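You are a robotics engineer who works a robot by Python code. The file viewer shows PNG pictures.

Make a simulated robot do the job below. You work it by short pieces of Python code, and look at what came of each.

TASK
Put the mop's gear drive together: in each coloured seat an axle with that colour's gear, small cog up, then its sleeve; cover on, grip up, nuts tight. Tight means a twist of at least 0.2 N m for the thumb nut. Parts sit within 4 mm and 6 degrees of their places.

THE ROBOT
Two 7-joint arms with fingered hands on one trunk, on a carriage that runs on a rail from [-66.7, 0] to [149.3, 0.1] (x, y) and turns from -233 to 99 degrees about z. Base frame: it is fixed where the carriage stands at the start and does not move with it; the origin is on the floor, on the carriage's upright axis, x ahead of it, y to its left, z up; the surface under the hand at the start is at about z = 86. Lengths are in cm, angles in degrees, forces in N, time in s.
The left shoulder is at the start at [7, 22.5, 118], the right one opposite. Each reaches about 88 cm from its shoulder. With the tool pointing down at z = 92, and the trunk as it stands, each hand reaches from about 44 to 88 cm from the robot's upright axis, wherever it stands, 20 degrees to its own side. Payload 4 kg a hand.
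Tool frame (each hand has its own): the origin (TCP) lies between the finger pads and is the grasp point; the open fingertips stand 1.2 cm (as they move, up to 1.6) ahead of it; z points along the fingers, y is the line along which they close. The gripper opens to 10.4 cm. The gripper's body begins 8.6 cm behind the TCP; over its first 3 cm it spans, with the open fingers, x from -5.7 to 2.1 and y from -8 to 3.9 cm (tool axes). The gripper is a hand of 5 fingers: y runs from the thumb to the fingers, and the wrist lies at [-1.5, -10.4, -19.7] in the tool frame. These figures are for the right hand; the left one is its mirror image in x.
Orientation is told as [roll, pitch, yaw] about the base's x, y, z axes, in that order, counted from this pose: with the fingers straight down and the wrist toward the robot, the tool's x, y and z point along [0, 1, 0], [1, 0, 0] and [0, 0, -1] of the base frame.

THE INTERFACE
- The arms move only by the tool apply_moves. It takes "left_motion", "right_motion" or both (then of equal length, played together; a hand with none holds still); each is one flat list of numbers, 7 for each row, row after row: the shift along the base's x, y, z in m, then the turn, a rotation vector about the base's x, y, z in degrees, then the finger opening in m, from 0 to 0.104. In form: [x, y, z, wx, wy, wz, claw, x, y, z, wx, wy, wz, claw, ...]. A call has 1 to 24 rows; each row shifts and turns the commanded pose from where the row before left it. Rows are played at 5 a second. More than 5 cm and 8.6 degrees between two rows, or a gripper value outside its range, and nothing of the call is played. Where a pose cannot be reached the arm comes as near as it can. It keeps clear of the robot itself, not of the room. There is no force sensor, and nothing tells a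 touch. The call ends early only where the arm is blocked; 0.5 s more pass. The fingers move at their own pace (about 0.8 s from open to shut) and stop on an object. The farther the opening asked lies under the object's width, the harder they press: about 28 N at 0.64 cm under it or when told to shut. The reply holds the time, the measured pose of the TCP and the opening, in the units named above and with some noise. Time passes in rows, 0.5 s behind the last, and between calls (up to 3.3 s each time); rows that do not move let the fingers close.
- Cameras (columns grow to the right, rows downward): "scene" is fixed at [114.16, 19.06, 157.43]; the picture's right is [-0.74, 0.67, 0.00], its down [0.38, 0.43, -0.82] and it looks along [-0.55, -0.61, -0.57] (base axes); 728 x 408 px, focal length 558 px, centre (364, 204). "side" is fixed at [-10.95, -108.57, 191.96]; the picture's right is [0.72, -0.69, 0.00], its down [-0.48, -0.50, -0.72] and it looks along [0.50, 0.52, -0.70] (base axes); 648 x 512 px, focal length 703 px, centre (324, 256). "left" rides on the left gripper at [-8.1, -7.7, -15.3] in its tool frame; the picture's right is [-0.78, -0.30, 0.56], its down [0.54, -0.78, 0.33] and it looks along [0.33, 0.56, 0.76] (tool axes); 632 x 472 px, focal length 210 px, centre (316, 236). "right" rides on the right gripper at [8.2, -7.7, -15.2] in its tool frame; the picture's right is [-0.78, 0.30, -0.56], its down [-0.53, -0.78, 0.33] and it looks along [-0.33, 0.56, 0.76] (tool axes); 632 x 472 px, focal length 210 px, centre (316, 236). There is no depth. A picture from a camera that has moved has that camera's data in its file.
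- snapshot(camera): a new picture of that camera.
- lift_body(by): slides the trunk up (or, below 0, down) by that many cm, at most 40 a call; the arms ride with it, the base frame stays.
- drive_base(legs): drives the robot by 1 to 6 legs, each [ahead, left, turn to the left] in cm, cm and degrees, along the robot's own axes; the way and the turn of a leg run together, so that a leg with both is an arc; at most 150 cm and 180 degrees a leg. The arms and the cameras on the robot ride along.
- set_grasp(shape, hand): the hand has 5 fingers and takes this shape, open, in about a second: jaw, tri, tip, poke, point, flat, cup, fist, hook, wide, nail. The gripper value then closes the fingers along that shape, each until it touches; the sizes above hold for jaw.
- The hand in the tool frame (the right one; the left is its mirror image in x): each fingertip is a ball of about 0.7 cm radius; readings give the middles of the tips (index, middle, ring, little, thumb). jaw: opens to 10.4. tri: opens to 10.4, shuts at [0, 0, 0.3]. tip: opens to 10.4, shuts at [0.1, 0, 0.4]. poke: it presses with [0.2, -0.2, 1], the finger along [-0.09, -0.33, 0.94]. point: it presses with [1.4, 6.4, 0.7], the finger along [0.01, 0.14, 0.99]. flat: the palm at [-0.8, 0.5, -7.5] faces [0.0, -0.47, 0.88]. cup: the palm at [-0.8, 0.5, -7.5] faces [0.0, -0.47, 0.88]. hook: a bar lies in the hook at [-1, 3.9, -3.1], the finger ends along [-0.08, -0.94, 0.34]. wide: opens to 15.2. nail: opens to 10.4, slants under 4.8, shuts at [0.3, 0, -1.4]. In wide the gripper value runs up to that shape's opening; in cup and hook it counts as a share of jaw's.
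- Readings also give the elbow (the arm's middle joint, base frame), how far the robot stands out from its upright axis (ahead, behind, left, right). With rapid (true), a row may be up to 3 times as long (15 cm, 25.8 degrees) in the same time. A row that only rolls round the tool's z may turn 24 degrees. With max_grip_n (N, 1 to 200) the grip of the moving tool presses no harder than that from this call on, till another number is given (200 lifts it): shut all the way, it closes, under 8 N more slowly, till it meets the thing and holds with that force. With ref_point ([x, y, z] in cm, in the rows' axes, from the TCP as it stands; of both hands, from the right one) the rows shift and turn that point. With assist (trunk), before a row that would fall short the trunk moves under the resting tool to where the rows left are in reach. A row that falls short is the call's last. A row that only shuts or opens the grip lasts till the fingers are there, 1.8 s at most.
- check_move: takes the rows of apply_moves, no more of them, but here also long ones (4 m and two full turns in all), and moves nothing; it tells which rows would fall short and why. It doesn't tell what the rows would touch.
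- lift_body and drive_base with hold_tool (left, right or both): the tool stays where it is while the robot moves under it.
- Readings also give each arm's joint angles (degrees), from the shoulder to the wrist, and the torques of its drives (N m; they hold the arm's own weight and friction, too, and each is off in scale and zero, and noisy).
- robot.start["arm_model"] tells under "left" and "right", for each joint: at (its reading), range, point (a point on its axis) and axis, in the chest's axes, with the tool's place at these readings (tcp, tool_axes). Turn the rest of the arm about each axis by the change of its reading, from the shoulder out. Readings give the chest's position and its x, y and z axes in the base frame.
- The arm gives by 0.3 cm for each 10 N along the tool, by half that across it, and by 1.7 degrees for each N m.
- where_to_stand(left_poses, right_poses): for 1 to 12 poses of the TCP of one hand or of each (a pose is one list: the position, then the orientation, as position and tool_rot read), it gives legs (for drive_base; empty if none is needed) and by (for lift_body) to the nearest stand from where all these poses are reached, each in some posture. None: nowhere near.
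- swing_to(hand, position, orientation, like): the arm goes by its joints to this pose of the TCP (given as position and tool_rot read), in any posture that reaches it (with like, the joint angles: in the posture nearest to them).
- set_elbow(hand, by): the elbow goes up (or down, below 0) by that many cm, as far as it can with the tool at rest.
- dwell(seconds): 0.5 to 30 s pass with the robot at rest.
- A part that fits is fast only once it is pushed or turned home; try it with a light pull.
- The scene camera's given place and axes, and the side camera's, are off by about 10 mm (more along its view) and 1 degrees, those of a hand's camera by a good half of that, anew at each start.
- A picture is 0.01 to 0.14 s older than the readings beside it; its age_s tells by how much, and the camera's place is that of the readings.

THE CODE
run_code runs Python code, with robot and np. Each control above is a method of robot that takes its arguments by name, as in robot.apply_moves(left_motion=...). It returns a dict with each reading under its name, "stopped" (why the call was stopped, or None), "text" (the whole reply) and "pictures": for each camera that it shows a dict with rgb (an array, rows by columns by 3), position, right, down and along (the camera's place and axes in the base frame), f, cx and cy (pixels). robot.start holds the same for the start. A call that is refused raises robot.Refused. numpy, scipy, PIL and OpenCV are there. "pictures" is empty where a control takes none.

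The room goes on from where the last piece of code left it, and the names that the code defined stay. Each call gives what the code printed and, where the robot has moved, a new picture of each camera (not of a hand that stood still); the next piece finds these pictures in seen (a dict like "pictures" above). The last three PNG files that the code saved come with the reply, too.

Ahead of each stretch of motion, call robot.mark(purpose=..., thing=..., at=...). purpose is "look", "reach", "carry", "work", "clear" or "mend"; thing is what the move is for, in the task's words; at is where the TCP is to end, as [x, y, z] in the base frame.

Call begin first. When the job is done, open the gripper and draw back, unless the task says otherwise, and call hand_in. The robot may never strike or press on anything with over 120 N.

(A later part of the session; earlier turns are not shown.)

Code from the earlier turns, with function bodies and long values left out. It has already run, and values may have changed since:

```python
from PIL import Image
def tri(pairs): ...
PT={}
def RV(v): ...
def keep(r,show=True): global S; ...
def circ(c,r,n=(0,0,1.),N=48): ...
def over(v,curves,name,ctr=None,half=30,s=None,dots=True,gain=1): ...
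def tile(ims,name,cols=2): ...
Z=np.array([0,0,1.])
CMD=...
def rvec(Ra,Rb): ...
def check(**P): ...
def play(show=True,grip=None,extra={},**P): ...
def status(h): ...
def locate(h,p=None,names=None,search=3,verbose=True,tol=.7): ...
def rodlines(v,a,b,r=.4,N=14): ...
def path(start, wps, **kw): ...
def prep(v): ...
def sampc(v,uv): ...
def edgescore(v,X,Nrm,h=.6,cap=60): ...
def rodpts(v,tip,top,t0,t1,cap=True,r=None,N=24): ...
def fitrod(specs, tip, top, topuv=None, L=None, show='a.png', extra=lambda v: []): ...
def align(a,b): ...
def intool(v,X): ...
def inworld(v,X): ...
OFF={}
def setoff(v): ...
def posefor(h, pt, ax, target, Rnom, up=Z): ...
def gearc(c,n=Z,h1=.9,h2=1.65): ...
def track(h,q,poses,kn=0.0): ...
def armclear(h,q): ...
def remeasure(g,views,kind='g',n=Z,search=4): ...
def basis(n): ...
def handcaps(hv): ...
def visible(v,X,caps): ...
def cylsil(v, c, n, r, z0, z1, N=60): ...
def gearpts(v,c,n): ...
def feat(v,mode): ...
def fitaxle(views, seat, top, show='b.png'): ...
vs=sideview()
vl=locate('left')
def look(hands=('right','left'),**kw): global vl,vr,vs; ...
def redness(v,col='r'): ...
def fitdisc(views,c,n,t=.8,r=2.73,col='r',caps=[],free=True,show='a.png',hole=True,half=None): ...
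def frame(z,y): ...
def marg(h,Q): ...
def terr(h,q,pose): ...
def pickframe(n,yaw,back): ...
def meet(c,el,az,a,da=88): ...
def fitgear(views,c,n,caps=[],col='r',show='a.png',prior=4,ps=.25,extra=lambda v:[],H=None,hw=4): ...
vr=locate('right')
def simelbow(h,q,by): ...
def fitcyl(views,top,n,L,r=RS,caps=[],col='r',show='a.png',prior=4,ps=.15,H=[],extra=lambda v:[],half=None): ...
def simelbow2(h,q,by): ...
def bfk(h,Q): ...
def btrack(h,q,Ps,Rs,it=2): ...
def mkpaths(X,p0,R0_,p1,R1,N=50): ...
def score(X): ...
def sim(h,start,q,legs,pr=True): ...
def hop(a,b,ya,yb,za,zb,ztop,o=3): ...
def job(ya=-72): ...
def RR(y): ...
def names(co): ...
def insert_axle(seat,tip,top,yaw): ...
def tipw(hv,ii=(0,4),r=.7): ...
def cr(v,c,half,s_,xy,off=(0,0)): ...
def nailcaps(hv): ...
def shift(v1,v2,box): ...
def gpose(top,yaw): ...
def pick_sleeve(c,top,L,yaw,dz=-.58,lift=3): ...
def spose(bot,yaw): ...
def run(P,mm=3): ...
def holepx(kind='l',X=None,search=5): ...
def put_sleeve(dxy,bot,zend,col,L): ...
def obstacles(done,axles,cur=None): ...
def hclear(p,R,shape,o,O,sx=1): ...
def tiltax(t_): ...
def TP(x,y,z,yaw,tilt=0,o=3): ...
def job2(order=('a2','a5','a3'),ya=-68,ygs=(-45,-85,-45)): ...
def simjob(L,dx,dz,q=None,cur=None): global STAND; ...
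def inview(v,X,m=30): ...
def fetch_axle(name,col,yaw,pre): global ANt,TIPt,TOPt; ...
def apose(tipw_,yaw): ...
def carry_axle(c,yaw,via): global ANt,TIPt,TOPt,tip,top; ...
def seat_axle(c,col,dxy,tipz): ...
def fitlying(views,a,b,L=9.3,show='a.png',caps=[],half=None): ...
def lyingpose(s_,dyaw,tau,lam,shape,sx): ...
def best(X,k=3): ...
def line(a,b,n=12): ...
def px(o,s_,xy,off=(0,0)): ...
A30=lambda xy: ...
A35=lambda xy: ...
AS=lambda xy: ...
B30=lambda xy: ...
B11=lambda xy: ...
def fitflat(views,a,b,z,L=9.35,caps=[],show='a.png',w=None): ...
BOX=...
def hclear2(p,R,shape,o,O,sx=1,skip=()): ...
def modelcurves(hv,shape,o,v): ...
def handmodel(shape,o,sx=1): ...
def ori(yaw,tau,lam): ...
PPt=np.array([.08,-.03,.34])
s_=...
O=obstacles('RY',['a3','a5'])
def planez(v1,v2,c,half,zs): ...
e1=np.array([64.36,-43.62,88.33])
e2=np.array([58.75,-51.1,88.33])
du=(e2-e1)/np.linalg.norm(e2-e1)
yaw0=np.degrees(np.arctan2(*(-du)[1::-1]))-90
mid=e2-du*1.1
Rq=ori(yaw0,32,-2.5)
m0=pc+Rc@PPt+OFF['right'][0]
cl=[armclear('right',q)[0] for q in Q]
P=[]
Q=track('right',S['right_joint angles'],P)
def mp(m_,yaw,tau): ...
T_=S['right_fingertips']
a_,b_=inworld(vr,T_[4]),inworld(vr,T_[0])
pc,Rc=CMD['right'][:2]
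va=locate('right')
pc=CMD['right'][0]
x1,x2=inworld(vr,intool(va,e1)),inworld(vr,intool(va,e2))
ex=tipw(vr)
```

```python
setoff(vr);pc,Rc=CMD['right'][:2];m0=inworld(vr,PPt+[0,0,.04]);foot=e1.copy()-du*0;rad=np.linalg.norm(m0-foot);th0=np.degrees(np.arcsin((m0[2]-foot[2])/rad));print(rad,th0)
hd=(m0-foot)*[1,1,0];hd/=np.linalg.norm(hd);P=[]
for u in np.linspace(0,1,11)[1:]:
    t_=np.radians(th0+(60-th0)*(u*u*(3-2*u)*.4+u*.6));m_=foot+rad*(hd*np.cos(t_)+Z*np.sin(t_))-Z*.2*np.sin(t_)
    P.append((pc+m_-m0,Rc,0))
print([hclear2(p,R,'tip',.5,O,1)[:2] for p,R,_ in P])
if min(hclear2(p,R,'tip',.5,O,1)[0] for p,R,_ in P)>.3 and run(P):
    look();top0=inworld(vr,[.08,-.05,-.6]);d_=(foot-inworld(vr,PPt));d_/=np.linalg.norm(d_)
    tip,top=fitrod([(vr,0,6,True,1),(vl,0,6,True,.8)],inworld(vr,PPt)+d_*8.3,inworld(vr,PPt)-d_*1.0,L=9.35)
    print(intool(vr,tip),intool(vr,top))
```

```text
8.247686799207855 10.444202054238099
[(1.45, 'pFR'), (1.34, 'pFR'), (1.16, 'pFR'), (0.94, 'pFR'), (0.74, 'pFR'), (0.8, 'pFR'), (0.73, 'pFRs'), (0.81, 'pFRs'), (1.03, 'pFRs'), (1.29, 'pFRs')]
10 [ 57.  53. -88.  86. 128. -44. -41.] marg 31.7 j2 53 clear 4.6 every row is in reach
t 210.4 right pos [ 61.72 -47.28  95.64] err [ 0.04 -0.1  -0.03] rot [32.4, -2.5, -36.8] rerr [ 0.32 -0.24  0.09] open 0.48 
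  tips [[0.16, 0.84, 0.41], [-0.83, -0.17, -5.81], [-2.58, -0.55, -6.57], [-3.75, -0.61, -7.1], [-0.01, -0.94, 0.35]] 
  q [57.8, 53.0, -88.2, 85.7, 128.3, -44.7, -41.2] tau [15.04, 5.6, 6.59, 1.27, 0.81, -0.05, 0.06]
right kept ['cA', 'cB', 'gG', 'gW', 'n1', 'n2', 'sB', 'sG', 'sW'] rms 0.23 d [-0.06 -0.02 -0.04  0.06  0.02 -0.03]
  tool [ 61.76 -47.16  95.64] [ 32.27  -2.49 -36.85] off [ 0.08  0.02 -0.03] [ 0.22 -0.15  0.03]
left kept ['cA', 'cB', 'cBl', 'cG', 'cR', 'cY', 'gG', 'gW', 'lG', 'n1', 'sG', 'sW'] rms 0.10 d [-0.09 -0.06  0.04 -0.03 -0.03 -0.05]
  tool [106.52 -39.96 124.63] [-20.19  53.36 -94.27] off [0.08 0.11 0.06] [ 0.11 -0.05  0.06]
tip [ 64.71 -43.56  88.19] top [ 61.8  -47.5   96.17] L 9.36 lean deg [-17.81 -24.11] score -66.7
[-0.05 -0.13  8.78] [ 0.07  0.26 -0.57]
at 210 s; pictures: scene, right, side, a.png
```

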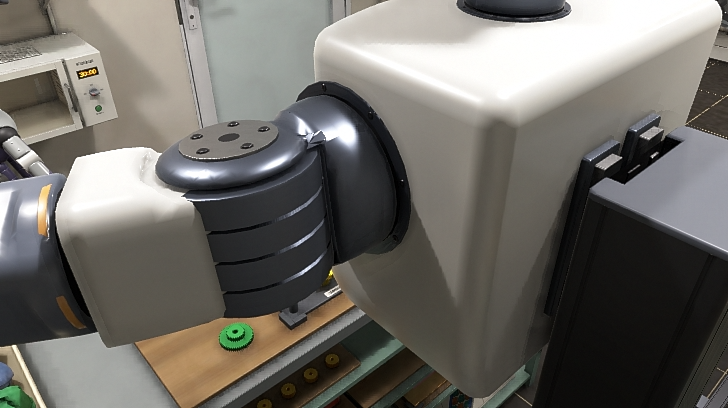

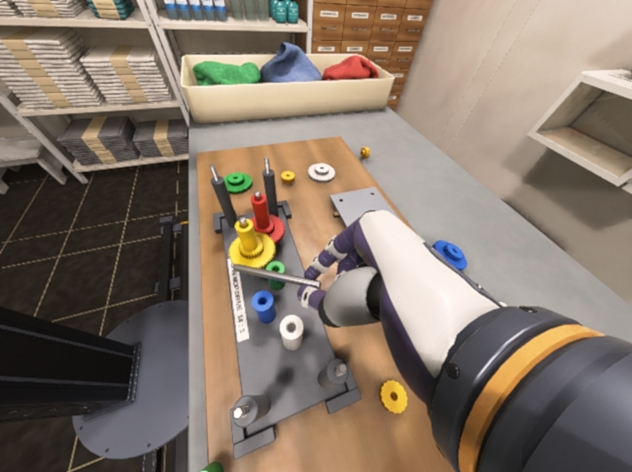

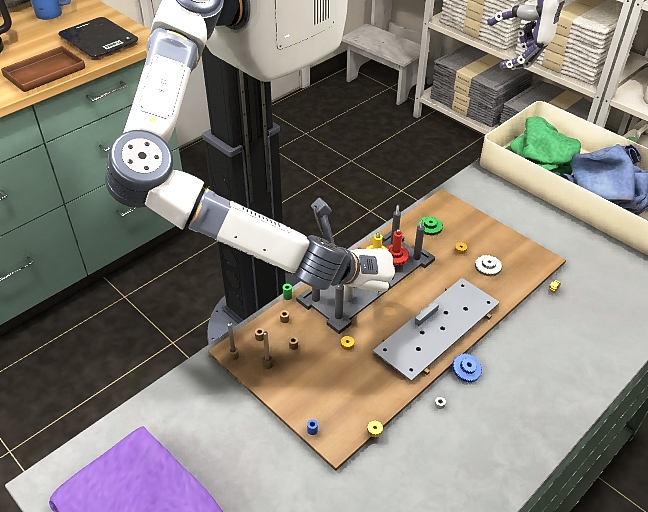

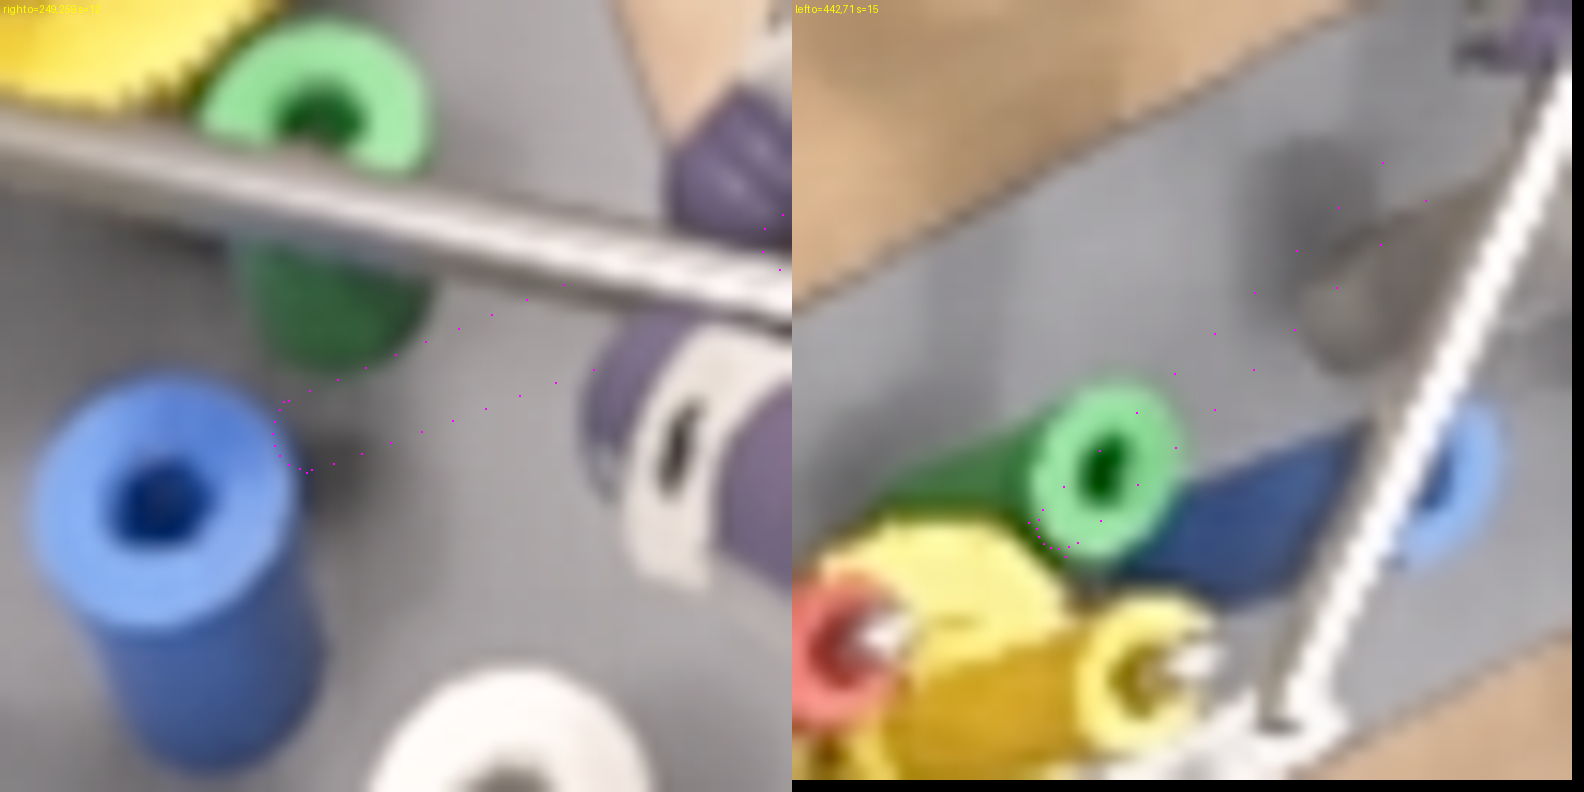

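```python
import inspect
look()
Image.fromarray(vr['rgb']).resize((1264,944),Image.BICUBIC).save('a.png')
Image.fromarray(vl['rgb']).resize((1264,944),Image.BICUBIC).save('b.png')
Image.fromarray(vs['rgb']).resize((1296,1024),Image.BICUBIC).save('c.png')
status('right');print(CMD['right'],OFF)
```

```text
right kept ['cA', 'cB', 'gG', 'gW', 'n1', 'n2', 'sB', 'sG', 'sW'] rms 0.23 d [-0.06 -0.02 -0.04  0.06  0.02 -0.03]
  tool [ 61.76 -47.16  95.64] [ 32.28  -2.49 -36.85] off [ 0.08  0.02 -0.03] [ 0.23 -0.16  0.03]
left kept ['cA', 'cB', 'cBl', 'cG', 'cR', 'cY', 'gG', 'gW', 'lG', 'n1', 'sG', 'sW'] rms 0.10 d [-0.09 -0.06  0.04 -0.03 -0.03 -0.05]
  tool [106.52 -39.96 124.63] [-20.19  53.36 -94.27] off [0.08 0.11 0.06] [ 0.11 -0.05  0.06]
t 210.4 right pos [ 61.72 -47.28  95.64] err [ 0.04 -0.1  -0.03] rot [32.4, -2.5, -36.8] rerr [ 0.32 -0.24  0.09] open 0.48 
  tips [[0.16, 0.84, 0.41], [-0.83, -0.17, -5.81], [-2.58, -0.55, -6.57], [-3.75, -0.61, -7.1], [-0.01, -0.94, 0.35]] 
  q [57.8, 53.0, -88.2, 85.7, 128.3, -44.7, -41.2] tau [15.04, 5.6, 6.59, 1.27, 0.81, -0.05, 0.06]
[array([ 61.68, -47.18,  95.67]), array([[ 0.49,  0.8 ,  0.35],
       [ 0.69, -0.6 ,  0.4 ],
       [ 0.53,  0.04, -0.85]]), 0] {'right': (array([ 0.08,  0.02, -0.09]), array([[ 1.,  0., -0.],
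       [-0.,  1., -0.],
       [ 0.,  0.,  1.]]))}
at 210 s; pictures: a.png, b.png, c.png
```

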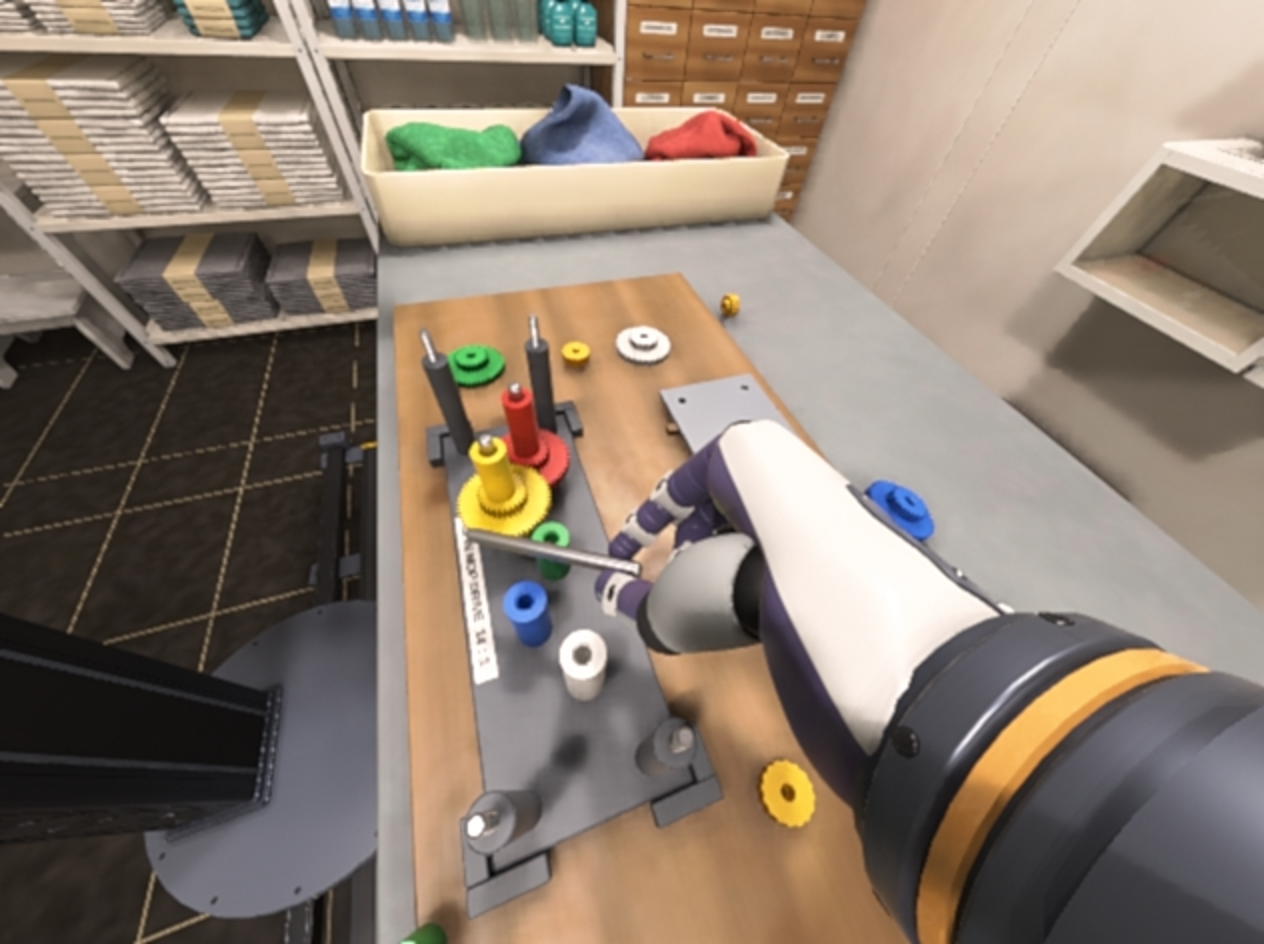

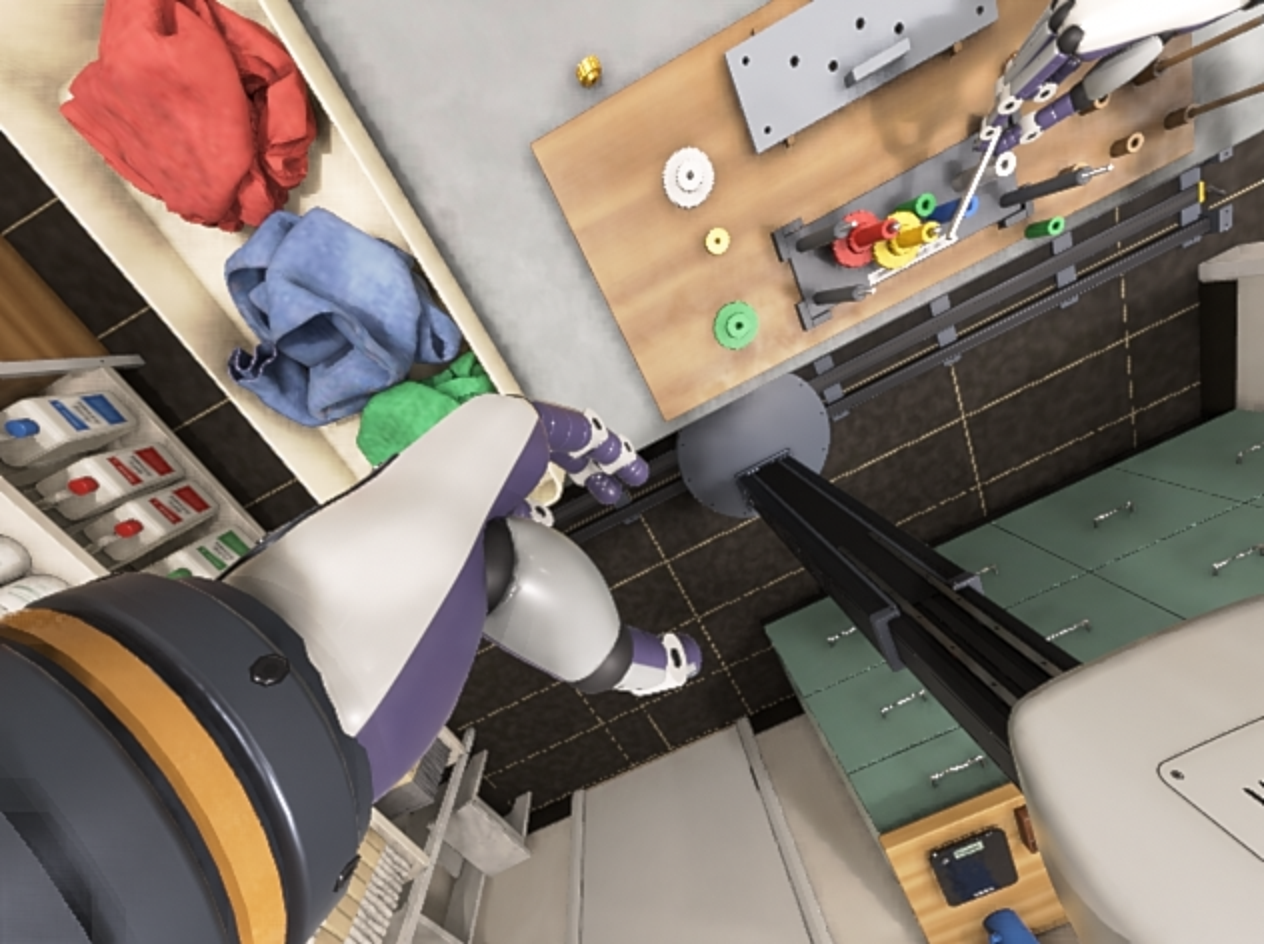

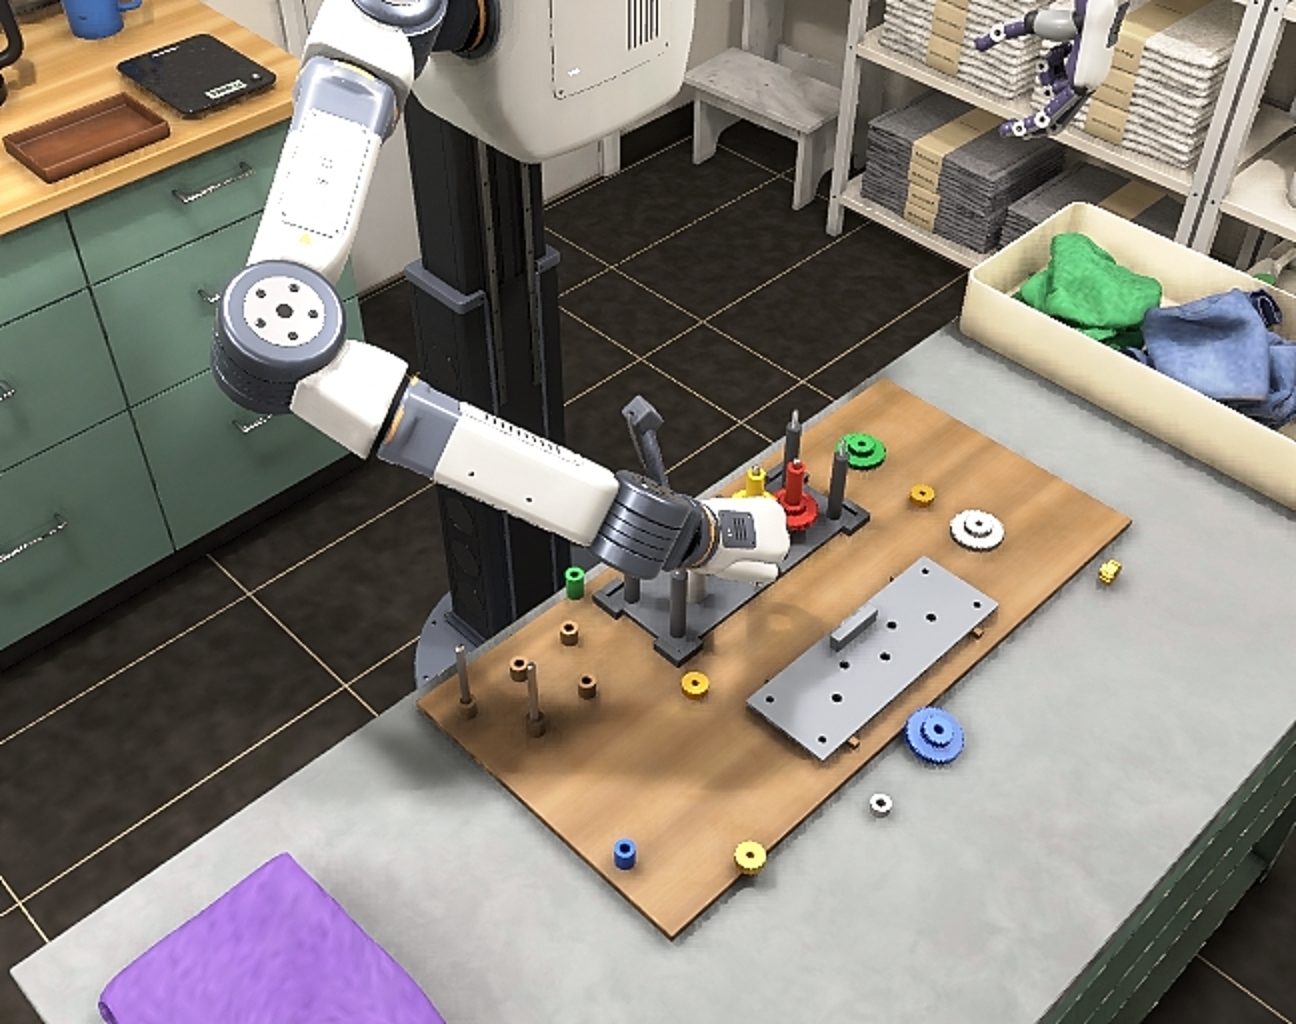

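```python
a_=tri([(vr,(235.5,267.5)),(vl,(476,118.5))]);b_=tri([(vr,(318.5,285)),(vl,(498.5,66))]);print(a_,b_)
```

```text
[ 66.35 -40.5   94.26] [ 61.4  -47.69  95.63]
at 210 s; pictures: none, as the robot has not moved
```

```python
d_=(b_-a_)/np.linalg.norm(b_-a_);print(np.linalg.norm(b_-a_))
tip,top=fitrod([(vr,0,7.5,True,1),(vl,.8,7.5,False,.8)],a_-d_*.3,b_+d_*.2,L=9.3,show=None)
print(intool(vr,tip),intool(vr,top))
tile([over(v,[rodpts(v,tip,top,0,9.3,True,N=14)[0],circ(top,.05,N=3)],None,ctr=(tip+top)/2,half=h_,gain=1.3) for v,h_ in((vr,55),(vl,40))],'a.png')
```

```text
8.842115222767221
tip [ 66.67 -40.27  93.97] top [ 61.37 -47.74  95.69] L 9.32 lean deg [-32.57 -45.94] score -101.5
[ 6.27 -0.28  5.92] [-0.56  0.03 -0.4 ]
at 210 s; pictures: a.png
```

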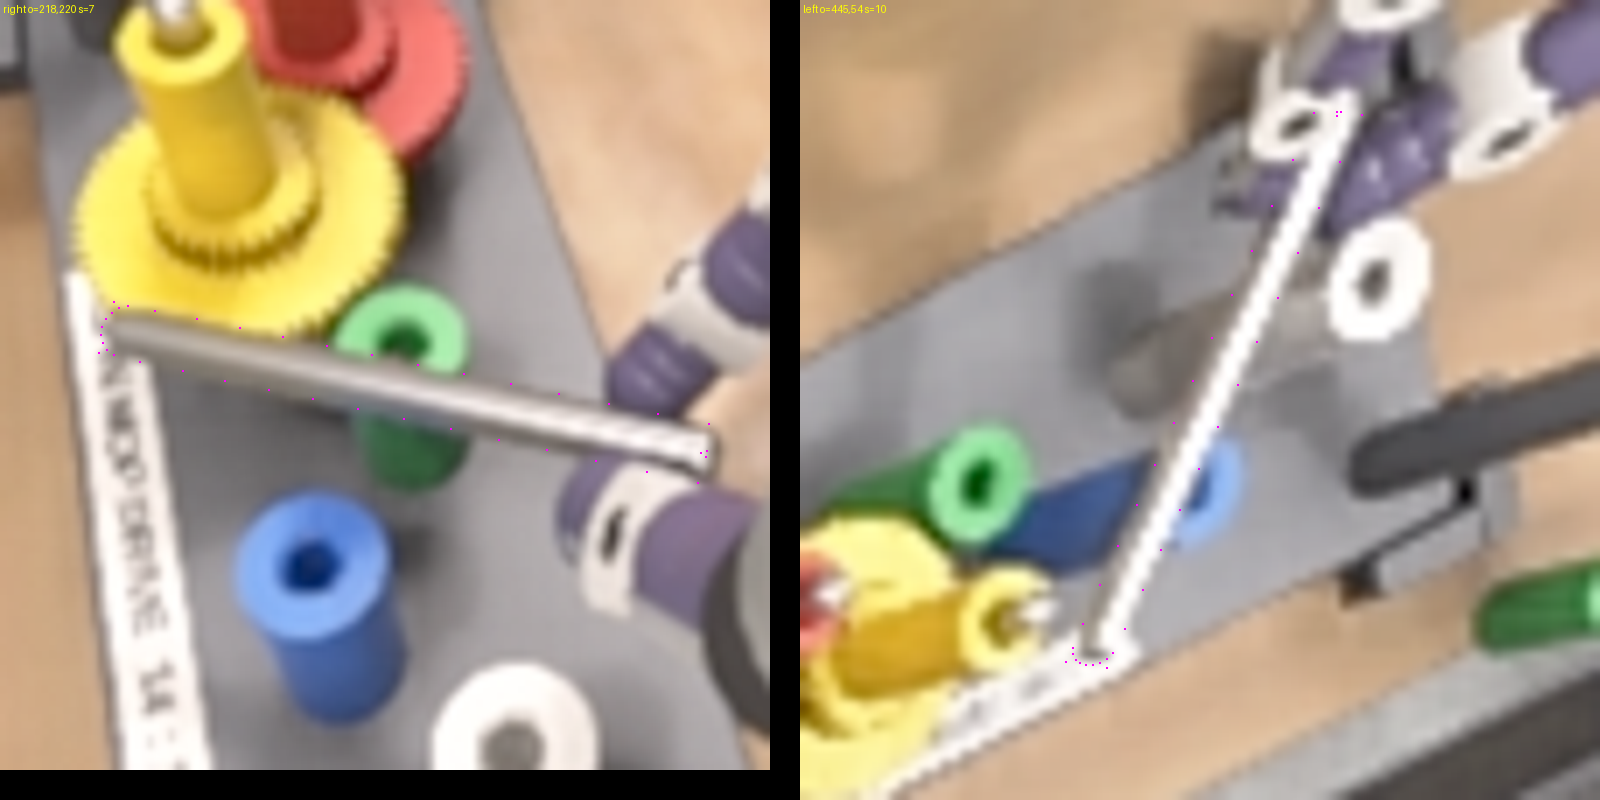

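```python
TIPt,TOPt=intool(vr,tip),intool(vr,top);ANt=(TOPt-TIPt)/np.linalg.norm(TOPt-TIPt)
O=obstacles('RY',['a3','a5']);sG=PT['sG']
OFF['right']=(np.array([.08,.02,-.06]),np.eye(3))
def tp_(tipw_,yaw,tau):
    R=ori(yaw,tau,-2.5);return (np.array(tipw_)-R@TIPt-OFF['right'][0],R,None)
for yaw in(-37,-45,-52,-60,-70):
    def ap(t): return posefor('right',TIPt,ANt,t,ori(yaw,-47,0))
    W=[tp_([66.3,-41,95],-38,15),tp_([66.2,-43,95],(yaw-37)/2,-15),(*ap(sG+Z*2.6),None),(*ap(sG+Z*1.2),None)]
    P=path(CMD['right'],W,vmax=3.2);P2=path(list(P[-1]),[(*ap([sG[0],sG[1],87.8]),None)],vmax=1)
    Q=track('right',S['right_joint angles'],P+P2)
    print(yaw,len(P),Q[len(P)-1].round(),Q[-1].round(),'marg %.1f'%marg('right',Q),'arm %.1f'%min(armclear('right',q)[0] for q in Q),min(hclear2(p,R,'tip',.5,O) for p,R,o in P),min(hclear2(p,R,'tip',.5,O) for p,R,o in P2),hclear2(*P2[-1][:2],'tip',3,O))
```

```text
-37 13 [  59.   43. -107.  132.  -12.  -82.   39.] [  55.   41. -110.  124.  -18.  -79.   43.] marg 10.2 arm 5.5 (1.73, 'pFRs', [0.0, -3.5, -5.2]) (0.76, 'xY', [0.5, 3.2, -3.2]) (1.04, 'xY', [0.5, 3.6, -3.3])
-45 13 [  61.   37. -109.  130.   -9.  -92.   44.] [  57.   36. -112.  123.  -14.  -88.   48.] marg 11.2 arm 5.5 (1.74, 'pFRs', [0.0, -3.5, -5.2]) (1.21, 'xY', [0.6, 3.1, -4.2]) (1.45, 'xY', [0.6, 3.4, -4.2])
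-52 13 [  62.   33. -109.  128.   -5. -100.   49.] [  58.   31. -112.  121.  -10.  -96.   53.] marg 11.9 arm 5.5 (1.74, 'pFRs', [0.0, -3.5, -5.2]) (1.59, 'xY', [0.6, 3.1, -4.2]) (1.62, 'xR', [0.6, 3.4, -4.2])
-60 14 [  63.   28. -109.  125.   -0. -107.   55.] [  59.   27. -112.  118.   -5. -103.   58.] marg 6.8 arm 5.5 (1.72, 'pFRs', [0.0, -3.5, -5.2]) (1.77, 'xR', [0.7, 2.9, -5.1]) (1.74, 'xR', [0.7, 3.2, -5.2])
-70 14 [  64.   23. -108.  120.    7. -115.   62.] [  60.   22. -111.  113.    3. -110.   65.] marg 0.0 arm 5.5 (1.74, 'pFRs', [0.0, -3.5, -5.2]) (1.92, 'lY', [-0.0, -2.8, -1.9]) (1.93, 'xY', [-0.8, 0.2, -3.3])
at 210 s; pictures: none, as the robot has not moved
```

```python
yaw=-45
def ap(t): return posefor('right',TIPt,ANt,t,ori(yaw,-47,0))
W=[tp_([66.3,-41,95],-38,15),tp_([66.2,-43,95],(yaw-37)/2,-15),(*ap(sG+Z*3.0),None),(*ap(sG+Z*1.6),None)]
P=path(CMD['right'],W,vmax=2.6,wmax=6,acc=1.0)
Q=track('right',S['right_joint angles'],P);print(Q.round().astype(int));print(np.array([p+R@TIPt for p,R,o in P]).round(1).tolist())
robot.mark(purpose='mend',thing='axle for the green seat',at=list(P[-1][0]))
if run(P):
    look()
    tile([over(v,[rodpts(v,inworld(vr,TIPt),inworld(vr,TOPt),0,9.3,True,N=14)[0]],None,ctr=inworld(vr,(TIPt+TOPt)/2),half=h_,gain=1.3) for v,h_ in((vr,60),(vl,40),(vs,40))],'a.png')
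```

```text
[[  59   54  -89   88  126  -43  -40]
 [  61   56  -91   92  122  -39  -36]
 [  65   58  -95   98  113  -34  -29]
 [  69   59  -99  104  102  -30  -19]
 [  74   60 -103  109   86  -28   -5]
 [  76   60 -105  114   69  -29   10]
 [  75   60 -104  118   54  -33   22]
 [  73   60 -102  122   42  -38   30]
 [  71   59 -100  125   32  -45   35]
 [  69   57  -99  128   24  -52   39]
 [  68   54 -100  131   17  -60   42]
 [  66   51 -101  132   11  -68   43]
 [  65   47 -102  133    5  -76   44]
 [  63   43 -104  133   -1  -84   44]
 [  62   39 -106  133   -6  -92   43]
 [  61   38 -107  131   -8  -93   43]
 [  60   37 -107  130   -9  -93   43]]
[[66.6, -40.3, 94.0], [66.5, -40.5, 94.3], [66.4, -40.7, 94.6], [66.3, -41.0, 94.9], [66.3, -41.3, 94.9], [66.3, -41.6, 94.9], [66.3, -41.9, 94.9], [66.3, -42.4, 94.9], [66.2, -42.8, 94.9], [66.2, -43.1, 94.9], [66.2, -43.4, 94.7], [66.3, -43.6, 94.6], [66.3, -43.8, 94.6], [66.3, -44.1, 94.6], [66.2, -44.3, 94.7], [66.2, -44.4, 93.9], [66.2, -44.4, 93.3]]
17 [  60.   37. -107.  130.   -9.  -93.   43.] marg 10.9 j2 60 clear 5.3 every row is in reach
t 214.3 right pos [ 66.32 -44.3  101.95] err [ 0.05  0.05 -0.02] rot [-47.1, -2.0, -44.8] rerr [ 0.01 -0.09  0.2 ] open 0.49 
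  tips [[0.16, 0.84, 0.41], [-0.83, -0.17, -5.81], [-2.58, -0.55, -6.57], [-3.75, -0.61, -7.1], [-0.01, -0.94, 0.35]] 
  q [59.4, 37.9, -106.0, 130.7, -9.2, -92.0, 42.2] tau [12.66, 2.13, 4.48, 3.47, -0.58, -0.09, 0.19]
right kept ['cA', 'cB', 'cC', 'cD', 'cG', 'cR', 'cY', 'gG', 'n1', 'sB', 'sG', 'sW'] rms 0.29 d [ 0.07  0.01 -0.04 -0.01  0.    0.08]
  tool [ 66.3  -44.35 101.96] [-47.15  -2.09 -44.78] off [ 0.03 -0.   -0.  ] [-0.09 -0.12  0.21]
left kept ['cA', 'cB', 'cBl', 'cG', 'cR', 'cY', 'gG', 'gW', 'n1', 'n2', 'sB', 'sG'] rms 0.14 d [-0.05 -0.06 -0.   -0.04 -0.09 -0.04]
  tool [106.5  -39.96 124.67] [-20.09  53.34 -94.24] off [0.05 0.1  0.1 ] [ 0.09 -0.11  0.01]
at 214 s; pictures: scene, right, side, a.png
```

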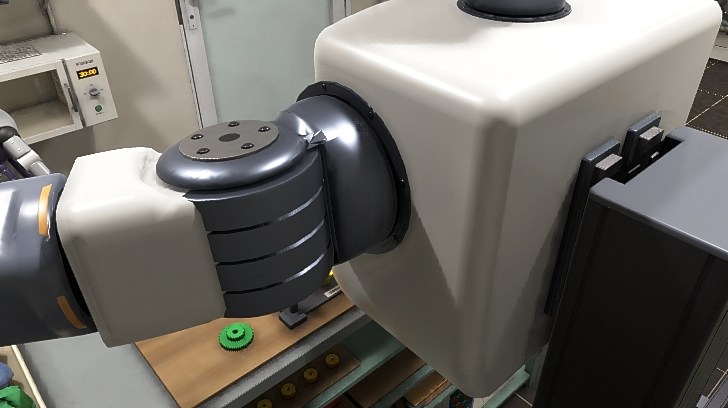

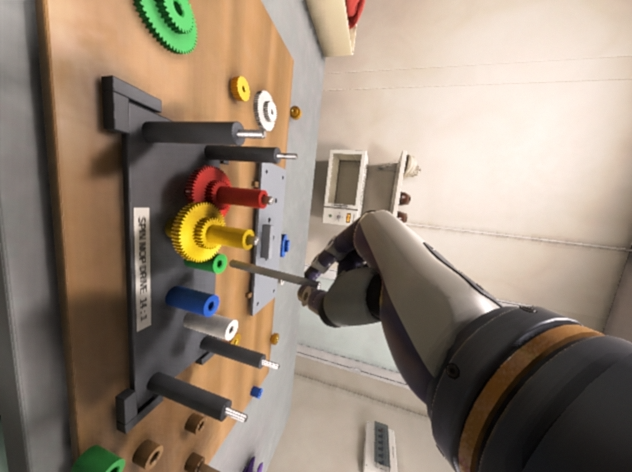

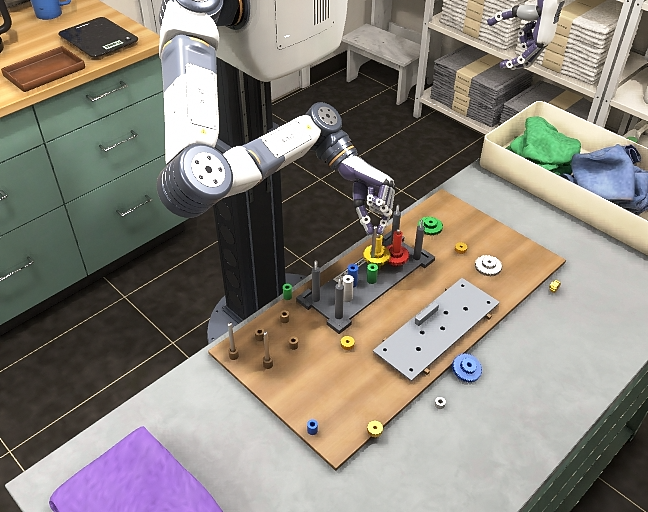

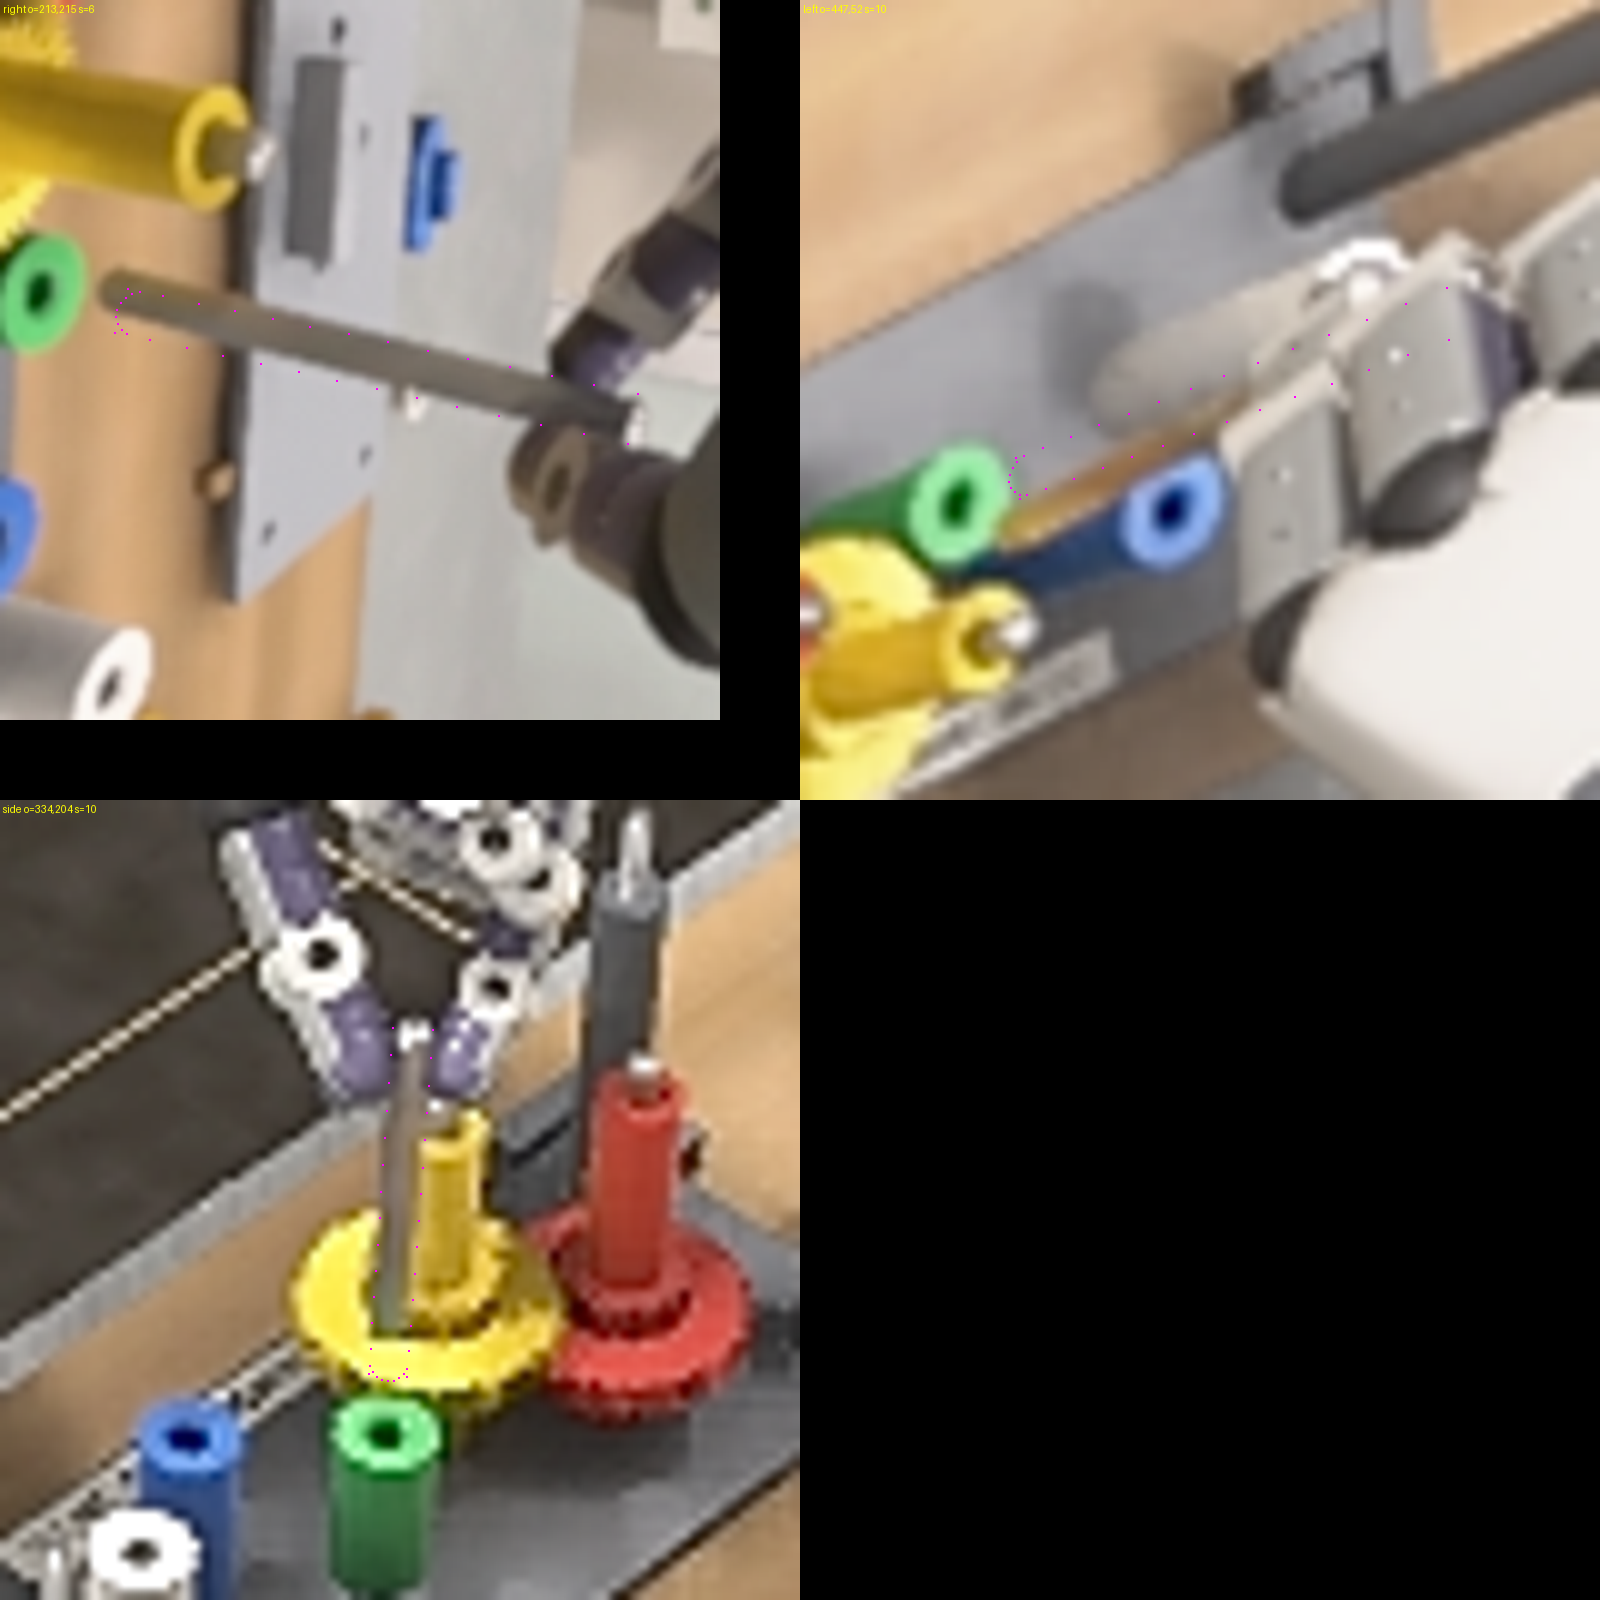

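```python
a_=tri([(vr,(229.7,263)),(vl,(467,105.5)),(vs,(373,257.5))]);print(a_)
tip,top=fitrod([(vr,0,7.5,True,1),(vl,0,4,True,.8),(vs,0,7,True,.7)],a_,inworld(vr,TOPt),L=9.3,show=None)
print(intool(vr,tip),intool(vr,top),tip-sG)
tile([over(v,[rodpts(v,tip,top,0,9.3,True,N=14)[0],circ(sG,.42,N=10),circ(sG,1.1,N=14)],None,ctr=tip+Z*2,half=h_,gain=1.3) for v,h_ in((vr,50),(vl,33),(vs,33))],'a.png')
```

```text
[ 66.98 -43.67  93.48]
tip [ 66.98 -43.61  93.54] top [ 66.13 -44.54 102.75] L 9.29 lean deg [-5.22 -5.77] score -186.2
[ 6.85 -0.36  4.98] [-0.75  0.04 -0.35] [0.68 0.79 1.87]
at 214 s; pictures: a.png
```

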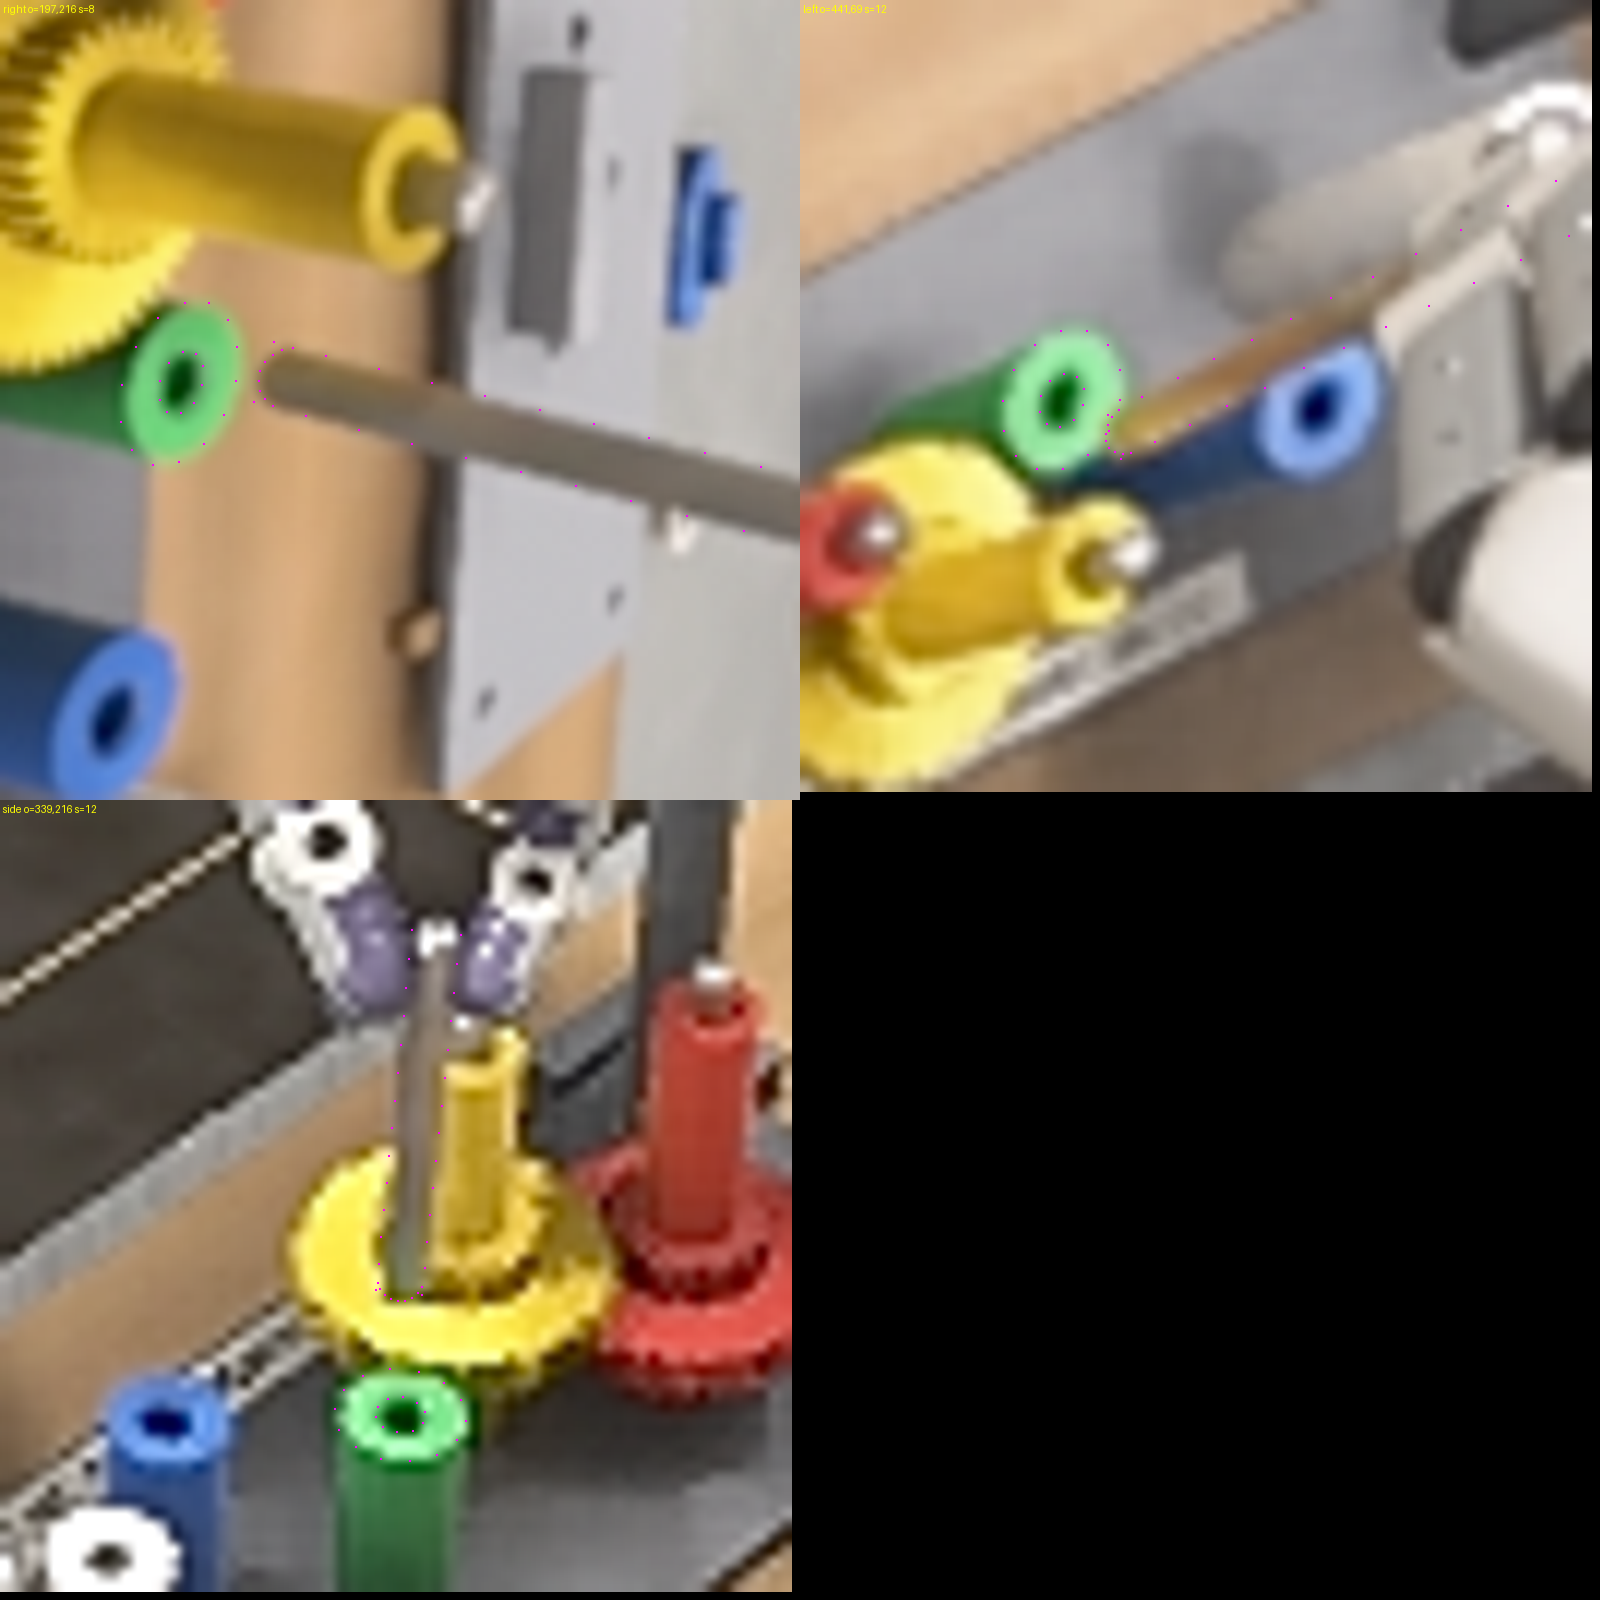

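```python
TIPt,TOPt=intool(vr,tip),intool(vr,top);ANt=(TOPt-TIPt)/np.linalg.norm(TOPt-TIPt);setoff(vr);print(OFF['right'][0])
def ap(t): return posefor('right',TIPt,ANt,t,ori(yaw,-55,0))
P=path(CMD['right'],[(*ap(sG+Z*1.2),None),(*ap(sG+Z*.5),None)],vmax=1.2,wmax=4,acc=.6)
P2=path(list(P[-1]),[(*ap([sG[0],sG[1],87.8]),None)],vmax=1);Q=track('right',S['right_joint angles'],P+P2)
print(len(P),Q[-1].round(),'marg %.1f'%marg('right',Q),'arm %.1f'%min(armclear('right',q)[0] for q in Q),[hclear2(p,R,'tip',.5,O) for p,R,o in P2],hclear2(*P2[-1][:2],'tip',3,O))
print('cam at depth',P2[-1][0]+P2[-1][1]@np.array([8.2,-7.7,-15.2]),'wrist',P2[-1][0]+P2[-1][1]@np.array([-1.5,-10.4,-19.7]))
def refit():
    global tip,top
    look()
    tip,top=fitrod([(vr,0,7.5,True,1),(vl,0,4,True,.8),(vs,0,7,True,.7)],inworld(vr,TIPt),inworld(vr,TOPt),L=9.3,show=None)
    print(intool(vr,tip),intool(vr,top),'tip-seat',tip-s_)
    tile([over(v,[rodpts(v,tip,top,0,9.3,True,N=14)[0],circ(s_,.42,N=10),circ(s_,1.1,N=14)],None,ctr=tip+Z*1,half=h_,gain=1.3) for v,h_ in((vr,33),(vl,25),(vs,25))],'a.png')
s_=sG
if run(P): refit()
```

```text
[ 0.03 -0.   -0.  ]
5 [  54.   32. -113.  120.  -21.  -95.   45.] marg 13.9 arm 9.1 [(3.05, 'xY', [0.3, 2.2, -1.2]), (2.39, 'xY', [0.3, 2.5, -1.7]), (1.79, 'xY', [0.4, 2.7, -2.2]), (1.29, 'xY', [0.5, 3.2, -3.2]), (0.76, 'xY', [0.6, 3.1, -4.2])] (0.99, 'xR', [0.6, 3.4, -4.2])
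cam at depth [ 73.07 -26.69  97.98] wrist [ 69.54 -25.8  108.38]
5 [  57.   34. -110.  126.  -18.  -98.   41.] marg 13.9 j2 37 clear 11.7 every row is in reach
t 215.8 right pos [ 66.53 -44.3  100.62] err [ 0.16 -0.01 -0.04] rot [-54.9, -2.6, -45.3] rerr [-0.15 -0.25 -0.07] open 0.49 
  tips [[0.16, 0.84, 0.41], [-0.83, -0.17, -5.81], [-2.58, -0.55, -6.57], [-3.75, -0.61, -7.1], [-0.01, -0.94, 0.35]] 
  q [57.6, 33.3, -110.7, 126.4, -17.3, -98.3, 41.9] tau [13.71, 1.79, 4.42, 4.25, -0.57, -0.35, 0.11]
right kept ['cA', 'cB', 'cC', 'cD', 'cY', 'gW', 'n1', 'sB', 'sW'] rms 0.21 d [ 0.09 -0.03 -0.04  0.06  0.09 -0.  ]
  tool [ 66.39 -44.26 100.64] [-54.97  -2.56 -45.27] off [ 0.02  0.03 -0.01] [-0.17 -0.17 -0.04]
left kept ['cA', 'cB', 'cBl', 'cG', 'cR', 'cY', 'gG', 'gW', 'n1', 'n2'] rms 0.10 d [-0.05 -0.05  0.05 -0.   -0.09 -0.04]
  tool [106.49 -39.96 124.62] [-20.11  53.31 -94.25] off [0.05 0.11 0.05] [ 0.06 -0.09  0.02]
tip [ 66.39 -44.35  92.09] top [ 66.29 -44.29 101.39] L 9.31 lean deg [-0.61  0.41] score -169.0
[ 6.96 -0.31  4.96] [-0.67 -0.02 -0.36] tip-seat [0.09 0.04 0.41]
at 216 s; pictures: scene, right, side, a.png
```

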